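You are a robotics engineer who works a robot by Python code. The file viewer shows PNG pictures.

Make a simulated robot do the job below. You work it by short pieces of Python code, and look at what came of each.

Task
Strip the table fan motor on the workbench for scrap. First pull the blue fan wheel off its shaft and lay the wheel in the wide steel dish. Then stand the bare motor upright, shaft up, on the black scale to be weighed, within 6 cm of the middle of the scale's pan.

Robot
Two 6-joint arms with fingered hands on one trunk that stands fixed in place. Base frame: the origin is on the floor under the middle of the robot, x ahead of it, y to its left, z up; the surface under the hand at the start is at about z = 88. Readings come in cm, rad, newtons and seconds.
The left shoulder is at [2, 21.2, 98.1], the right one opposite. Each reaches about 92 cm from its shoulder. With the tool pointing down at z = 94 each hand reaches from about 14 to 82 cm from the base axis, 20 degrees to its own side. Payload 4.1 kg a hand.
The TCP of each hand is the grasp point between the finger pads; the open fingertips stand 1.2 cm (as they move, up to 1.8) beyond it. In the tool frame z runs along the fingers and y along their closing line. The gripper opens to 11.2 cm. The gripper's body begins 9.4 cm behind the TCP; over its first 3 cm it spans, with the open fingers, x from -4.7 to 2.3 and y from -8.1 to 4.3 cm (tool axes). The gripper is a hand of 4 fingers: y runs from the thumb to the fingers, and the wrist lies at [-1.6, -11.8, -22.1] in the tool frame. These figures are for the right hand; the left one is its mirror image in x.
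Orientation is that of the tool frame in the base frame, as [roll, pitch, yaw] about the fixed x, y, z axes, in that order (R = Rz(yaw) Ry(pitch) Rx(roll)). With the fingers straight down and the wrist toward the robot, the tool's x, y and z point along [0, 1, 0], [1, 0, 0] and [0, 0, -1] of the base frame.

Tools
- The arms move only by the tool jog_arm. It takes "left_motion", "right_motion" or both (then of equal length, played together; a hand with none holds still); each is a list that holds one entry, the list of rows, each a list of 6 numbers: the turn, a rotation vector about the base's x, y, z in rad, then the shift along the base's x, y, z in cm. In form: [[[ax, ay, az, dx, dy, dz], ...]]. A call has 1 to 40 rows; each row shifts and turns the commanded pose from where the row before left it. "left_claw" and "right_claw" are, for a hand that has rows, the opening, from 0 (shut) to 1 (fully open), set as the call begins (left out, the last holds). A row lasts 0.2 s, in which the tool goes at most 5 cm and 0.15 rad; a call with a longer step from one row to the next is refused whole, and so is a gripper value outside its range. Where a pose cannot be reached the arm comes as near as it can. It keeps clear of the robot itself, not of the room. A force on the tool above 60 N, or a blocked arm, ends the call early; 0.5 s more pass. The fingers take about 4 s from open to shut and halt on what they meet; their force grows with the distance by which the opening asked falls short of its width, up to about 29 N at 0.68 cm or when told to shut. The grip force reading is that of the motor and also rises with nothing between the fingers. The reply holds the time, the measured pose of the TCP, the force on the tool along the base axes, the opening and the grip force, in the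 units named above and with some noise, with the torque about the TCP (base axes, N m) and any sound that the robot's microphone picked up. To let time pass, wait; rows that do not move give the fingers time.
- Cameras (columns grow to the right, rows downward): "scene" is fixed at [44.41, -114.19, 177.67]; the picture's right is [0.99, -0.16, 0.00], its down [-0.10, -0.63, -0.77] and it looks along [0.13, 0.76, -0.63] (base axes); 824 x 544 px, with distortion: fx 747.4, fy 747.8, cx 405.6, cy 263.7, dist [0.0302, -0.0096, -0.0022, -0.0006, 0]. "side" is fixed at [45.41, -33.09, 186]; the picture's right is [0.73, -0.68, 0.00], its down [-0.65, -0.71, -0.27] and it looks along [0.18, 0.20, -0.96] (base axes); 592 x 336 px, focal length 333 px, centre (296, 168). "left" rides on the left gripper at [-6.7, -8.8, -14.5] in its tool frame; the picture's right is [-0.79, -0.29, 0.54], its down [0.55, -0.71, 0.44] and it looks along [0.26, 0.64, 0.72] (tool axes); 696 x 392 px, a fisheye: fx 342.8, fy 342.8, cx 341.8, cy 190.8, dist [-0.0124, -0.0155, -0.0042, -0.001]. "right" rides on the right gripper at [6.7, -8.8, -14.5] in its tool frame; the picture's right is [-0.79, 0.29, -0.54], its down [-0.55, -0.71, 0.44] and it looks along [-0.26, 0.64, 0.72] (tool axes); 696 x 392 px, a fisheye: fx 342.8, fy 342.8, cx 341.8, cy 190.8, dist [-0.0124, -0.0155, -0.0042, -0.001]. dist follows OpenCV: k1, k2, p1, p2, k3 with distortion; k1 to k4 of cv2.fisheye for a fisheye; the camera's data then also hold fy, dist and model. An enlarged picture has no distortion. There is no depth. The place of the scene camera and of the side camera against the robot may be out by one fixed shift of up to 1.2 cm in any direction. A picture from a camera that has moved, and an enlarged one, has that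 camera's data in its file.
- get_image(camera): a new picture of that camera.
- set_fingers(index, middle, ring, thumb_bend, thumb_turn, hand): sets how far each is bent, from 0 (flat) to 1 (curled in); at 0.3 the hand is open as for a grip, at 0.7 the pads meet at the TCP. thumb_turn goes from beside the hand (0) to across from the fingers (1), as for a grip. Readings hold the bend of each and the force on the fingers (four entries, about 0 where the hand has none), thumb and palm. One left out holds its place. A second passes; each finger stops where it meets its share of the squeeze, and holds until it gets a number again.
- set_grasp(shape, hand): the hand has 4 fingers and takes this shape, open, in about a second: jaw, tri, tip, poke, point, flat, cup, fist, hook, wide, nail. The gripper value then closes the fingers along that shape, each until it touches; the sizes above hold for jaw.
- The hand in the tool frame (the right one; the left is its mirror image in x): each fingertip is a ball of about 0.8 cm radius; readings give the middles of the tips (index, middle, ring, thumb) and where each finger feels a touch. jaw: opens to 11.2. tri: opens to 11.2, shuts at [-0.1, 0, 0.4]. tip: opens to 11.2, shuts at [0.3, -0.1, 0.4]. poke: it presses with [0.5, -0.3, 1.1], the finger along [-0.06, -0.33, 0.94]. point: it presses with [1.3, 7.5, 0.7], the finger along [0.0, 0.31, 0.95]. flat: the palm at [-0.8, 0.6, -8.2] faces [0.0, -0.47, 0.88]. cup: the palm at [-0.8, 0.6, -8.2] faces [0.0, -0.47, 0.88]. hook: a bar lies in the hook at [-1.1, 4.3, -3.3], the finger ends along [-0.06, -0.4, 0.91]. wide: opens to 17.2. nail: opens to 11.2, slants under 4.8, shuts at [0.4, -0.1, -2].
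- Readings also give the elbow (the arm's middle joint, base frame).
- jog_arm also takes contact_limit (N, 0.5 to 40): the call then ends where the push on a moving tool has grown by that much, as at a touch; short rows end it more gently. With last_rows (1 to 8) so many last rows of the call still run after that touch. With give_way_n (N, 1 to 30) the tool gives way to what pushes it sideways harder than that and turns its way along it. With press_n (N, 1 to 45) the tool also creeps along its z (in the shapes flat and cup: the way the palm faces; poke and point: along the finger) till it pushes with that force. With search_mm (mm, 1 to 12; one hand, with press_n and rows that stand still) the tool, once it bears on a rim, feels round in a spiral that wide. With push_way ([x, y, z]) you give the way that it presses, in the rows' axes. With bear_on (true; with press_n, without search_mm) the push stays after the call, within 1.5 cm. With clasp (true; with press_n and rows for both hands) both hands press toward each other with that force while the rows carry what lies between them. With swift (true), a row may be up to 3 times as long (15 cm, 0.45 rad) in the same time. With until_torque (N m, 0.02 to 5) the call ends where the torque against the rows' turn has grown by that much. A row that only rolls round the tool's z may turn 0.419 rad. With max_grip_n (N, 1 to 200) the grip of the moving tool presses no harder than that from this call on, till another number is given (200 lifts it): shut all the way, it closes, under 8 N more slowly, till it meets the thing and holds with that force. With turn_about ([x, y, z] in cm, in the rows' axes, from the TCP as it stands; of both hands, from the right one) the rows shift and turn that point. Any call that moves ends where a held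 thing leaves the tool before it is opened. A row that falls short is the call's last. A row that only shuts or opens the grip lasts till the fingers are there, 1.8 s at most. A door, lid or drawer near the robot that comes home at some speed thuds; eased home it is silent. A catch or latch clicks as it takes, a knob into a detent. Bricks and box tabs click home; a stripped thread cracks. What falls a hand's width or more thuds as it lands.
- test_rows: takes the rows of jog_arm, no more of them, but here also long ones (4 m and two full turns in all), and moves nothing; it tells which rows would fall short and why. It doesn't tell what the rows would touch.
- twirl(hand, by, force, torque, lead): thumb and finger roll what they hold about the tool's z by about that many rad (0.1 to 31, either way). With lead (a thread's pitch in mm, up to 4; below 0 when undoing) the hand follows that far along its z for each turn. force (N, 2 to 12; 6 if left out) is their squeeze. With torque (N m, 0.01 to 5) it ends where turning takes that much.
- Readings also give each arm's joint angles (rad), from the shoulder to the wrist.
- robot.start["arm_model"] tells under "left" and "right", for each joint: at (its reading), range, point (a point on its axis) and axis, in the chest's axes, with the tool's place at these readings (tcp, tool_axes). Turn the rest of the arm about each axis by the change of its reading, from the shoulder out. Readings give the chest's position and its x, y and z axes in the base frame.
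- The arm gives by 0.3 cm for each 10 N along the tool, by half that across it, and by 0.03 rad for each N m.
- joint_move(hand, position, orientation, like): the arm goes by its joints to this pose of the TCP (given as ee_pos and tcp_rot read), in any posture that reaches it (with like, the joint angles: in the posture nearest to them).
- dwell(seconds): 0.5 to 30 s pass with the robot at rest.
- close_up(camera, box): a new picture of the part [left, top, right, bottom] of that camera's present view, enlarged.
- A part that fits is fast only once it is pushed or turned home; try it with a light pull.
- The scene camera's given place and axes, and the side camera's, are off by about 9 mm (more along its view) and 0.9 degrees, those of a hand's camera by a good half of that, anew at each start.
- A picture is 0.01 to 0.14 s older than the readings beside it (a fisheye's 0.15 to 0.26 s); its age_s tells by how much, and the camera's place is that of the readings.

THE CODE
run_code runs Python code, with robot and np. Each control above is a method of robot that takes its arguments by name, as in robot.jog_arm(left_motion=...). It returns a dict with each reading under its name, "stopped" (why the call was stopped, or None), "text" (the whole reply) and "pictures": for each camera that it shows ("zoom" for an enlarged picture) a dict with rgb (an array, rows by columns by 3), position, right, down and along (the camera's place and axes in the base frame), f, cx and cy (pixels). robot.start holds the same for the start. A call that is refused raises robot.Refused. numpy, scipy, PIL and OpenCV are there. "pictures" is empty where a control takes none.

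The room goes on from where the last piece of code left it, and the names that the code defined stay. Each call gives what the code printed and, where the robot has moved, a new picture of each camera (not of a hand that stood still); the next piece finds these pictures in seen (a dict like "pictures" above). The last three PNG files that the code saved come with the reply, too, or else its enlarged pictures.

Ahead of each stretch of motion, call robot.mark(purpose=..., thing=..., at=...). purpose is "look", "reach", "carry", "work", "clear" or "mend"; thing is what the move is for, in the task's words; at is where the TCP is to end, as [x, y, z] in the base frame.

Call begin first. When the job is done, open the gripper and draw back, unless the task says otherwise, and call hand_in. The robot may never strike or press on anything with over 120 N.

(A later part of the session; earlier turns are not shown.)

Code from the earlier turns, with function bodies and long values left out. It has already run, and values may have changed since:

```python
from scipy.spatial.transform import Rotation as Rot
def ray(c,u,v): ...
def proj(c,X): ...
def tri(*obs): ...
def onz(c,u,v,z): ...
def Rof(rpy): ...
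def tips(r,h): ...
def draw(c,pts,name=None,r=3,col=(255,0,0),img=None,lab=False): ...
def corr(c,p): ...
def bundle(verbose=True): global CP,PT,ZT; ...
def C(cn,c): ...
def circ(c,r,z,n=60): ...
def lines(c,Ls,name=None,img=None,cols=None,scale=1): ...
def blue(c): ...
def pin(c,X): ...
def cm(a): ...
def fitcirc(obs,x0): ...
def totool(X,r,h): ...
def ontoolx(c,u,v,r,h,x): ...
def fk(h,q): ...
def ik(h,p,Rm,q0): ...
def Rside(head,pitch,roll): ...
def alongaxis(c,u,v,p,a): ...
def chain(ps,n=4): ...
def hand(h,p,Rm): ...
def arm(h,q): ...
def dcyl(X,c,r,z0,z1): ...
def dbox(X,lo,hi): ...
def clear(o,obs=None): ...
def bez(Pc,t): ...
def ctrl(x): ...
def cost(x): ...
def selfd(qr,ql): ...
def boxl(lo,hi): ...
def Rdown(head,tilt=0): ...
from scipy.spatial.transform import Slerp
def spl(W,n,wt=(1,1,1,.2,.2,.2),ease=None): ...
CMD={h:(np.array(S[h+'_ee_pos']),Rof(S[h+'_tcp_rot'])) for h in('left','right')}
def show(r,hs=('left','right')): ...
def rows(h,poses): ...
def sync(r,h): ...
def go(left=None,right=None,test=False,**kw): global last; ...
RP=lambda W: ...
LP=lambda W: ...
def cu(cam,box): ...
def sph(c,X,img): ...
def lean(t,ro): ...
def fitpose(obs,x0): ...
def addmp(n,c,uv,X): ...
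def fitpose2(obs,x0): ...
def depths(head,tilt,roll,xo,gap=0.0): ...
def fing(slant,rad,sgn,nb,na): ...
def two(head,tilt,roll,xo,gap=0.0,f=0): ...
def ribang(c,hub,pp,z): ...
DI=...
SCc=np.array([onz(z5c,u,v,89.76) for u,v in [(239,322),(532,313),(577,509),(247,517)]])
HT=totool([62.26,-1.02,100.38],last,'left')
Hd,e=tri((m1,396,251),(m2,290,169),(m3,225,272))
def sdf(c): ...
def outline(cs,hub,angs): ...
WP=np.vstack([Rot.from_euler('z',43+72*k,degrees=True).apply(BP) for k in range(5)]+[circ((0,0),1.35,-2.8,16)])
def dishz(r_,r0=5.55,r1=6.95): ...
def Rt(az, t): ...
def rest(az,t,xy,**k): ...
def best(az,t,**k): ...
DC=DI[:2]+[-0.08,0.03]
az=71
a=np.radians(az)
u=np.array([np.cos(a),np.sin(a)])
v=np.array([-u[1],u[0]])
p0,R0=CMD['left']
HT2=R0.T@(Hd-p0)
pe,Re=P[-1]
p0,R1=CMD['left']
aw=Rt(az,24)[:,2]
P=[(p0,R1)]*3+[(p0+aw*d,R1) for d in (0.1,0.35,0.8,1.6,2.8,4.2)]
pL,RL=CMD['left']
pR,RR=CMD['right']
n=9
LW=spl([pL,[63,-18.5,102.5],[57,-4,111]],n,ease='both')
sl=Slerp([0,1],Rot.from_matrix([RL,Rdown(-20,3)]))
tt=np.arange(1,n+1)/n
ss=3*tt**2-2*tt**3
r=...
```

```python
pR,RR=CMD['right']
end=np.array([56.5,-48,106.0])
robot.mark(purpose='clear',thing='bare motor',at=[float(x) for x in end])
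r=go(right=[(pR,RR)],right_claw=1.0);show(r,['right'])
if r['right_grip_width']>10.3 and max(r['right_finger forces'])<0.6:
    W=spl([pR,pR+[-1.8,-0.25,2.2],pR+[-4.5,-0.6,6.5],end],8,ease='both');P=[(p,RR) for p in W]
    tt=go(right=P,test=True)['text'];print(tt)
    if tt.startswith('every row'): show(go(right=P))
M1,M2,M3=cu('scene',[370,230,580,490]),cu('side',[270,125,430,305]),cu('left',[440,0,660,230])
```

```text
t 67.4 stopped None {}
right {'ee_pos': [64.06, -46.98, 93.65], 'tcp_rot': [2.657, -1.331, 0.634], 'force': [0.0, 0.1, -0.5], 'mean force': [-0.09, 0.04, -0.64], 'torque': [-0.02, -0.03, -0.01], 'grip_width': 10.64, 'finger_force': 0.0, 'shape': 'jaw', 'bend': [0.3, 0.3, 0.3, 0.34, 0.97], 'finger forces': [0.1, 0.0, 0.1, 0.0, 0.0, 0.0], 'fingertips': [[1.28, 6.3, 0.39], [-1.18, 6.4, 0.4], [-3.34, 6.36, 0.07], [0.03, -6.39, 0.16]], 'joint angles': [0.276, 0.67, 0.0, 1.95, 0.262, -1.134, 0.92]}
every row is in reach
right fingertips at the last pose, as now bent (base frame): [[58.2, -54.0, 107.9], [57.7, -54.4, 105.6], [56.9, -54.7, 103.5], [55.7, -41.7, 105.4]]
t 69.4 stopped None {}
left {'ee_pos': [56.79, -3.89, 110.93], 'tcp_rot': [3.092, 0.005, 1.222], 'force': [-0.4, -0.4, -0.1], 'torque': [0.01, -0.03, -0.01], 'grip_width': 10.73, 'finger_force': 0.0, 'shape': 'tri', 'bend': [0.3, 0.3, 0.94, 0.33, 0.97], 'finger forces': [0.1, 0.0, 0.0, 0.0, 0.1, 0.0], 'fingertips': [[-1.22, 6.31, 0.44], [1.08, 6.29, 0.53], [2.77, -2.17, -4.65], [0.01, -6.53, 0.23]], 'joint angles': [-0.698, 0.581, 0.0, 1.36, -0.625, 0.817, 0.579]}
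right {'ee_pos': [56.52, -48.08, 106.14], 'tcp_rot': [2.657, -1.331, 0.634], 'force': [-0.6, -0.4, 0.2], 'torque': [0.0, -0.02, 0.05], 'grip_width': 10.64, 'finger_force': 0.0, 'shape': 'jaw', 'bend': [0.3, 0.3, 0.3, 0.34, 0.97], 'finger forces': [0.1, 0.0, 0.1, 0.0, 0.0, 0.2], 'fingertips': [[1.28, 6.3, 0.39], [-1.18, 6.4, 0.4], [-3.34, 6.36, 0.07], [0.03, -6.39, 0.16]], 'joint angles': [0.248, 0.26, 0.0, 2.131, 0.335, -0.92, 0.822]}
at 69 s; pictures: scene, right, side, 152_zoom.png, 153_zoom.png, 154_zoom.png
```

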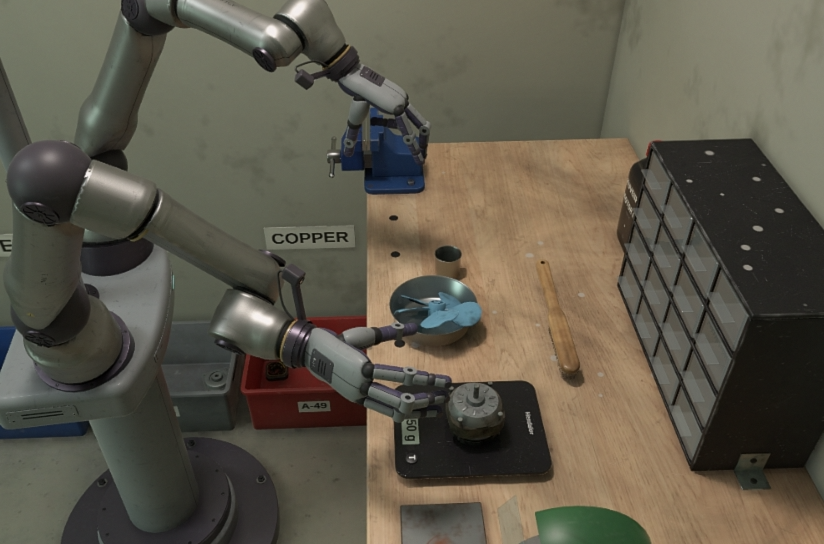

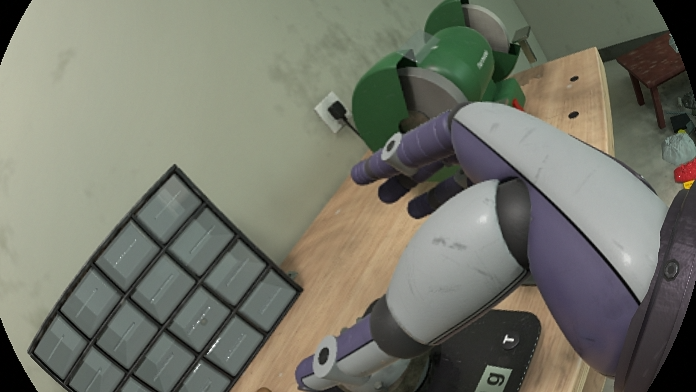

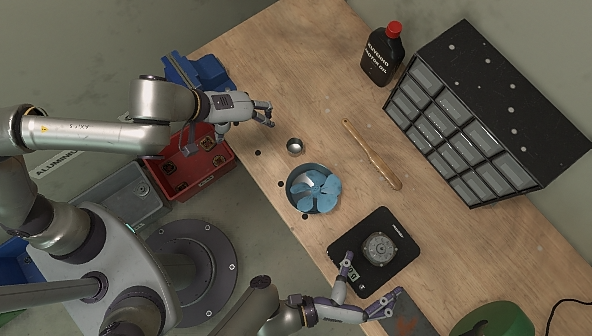

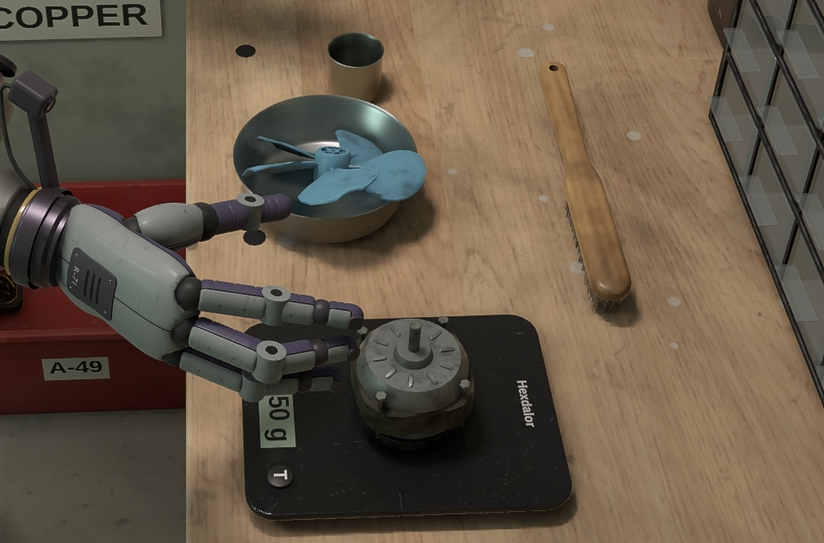

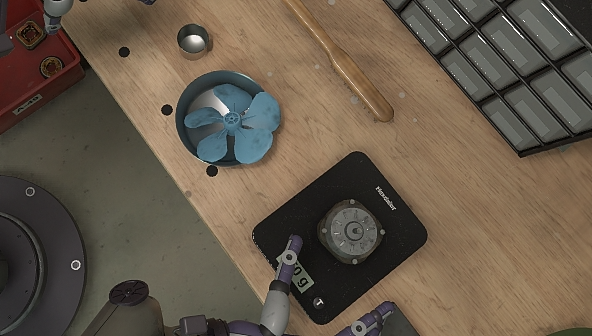

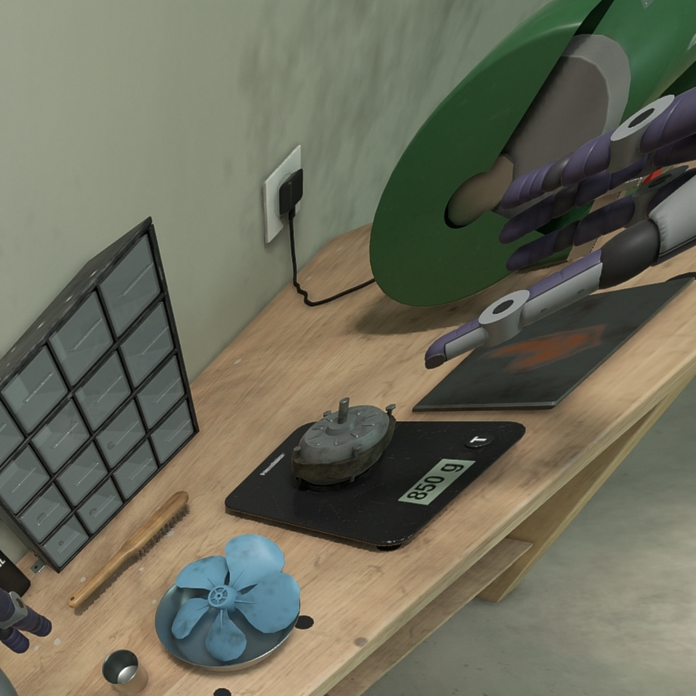

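```python
m1,m2,m3=C('scene',M1),C('side',M2),C('left',M3)
st,e=tri((m1,415,325),(m2,358,231),(m3,345,399));print('shaft top',st,e,'from middle',np.linalg.norm(st[:2]-SCc.mean(0)[:2]).round(2))
print('hub',tri((m1,333,150),(m2,233,118),(m3,220,594)))
print('dish',fitcirc([(m1,[(233,158),(326,96),(300,217),(400,120)]),(m2,[(175,120),(224,70),(190,154)])],DI),DI)
```

```text
shaft top [ 64.05 -46.98  98.53] [0.06, 0.14, 0.11] from middle 0.69
hub (array([ 62.92, -23.75,  93.48]), [0.12, 0.12, 0.0])
dish (array([ 62.41, -22.67,  91.98,   7.51]), np.float64(0.14)) [ 62.93 -22.79  92.09   7.46]
at 69 s; pictures: none, as the robot has not moved
```

Request:
hand_in()

```text
Handed in.
```

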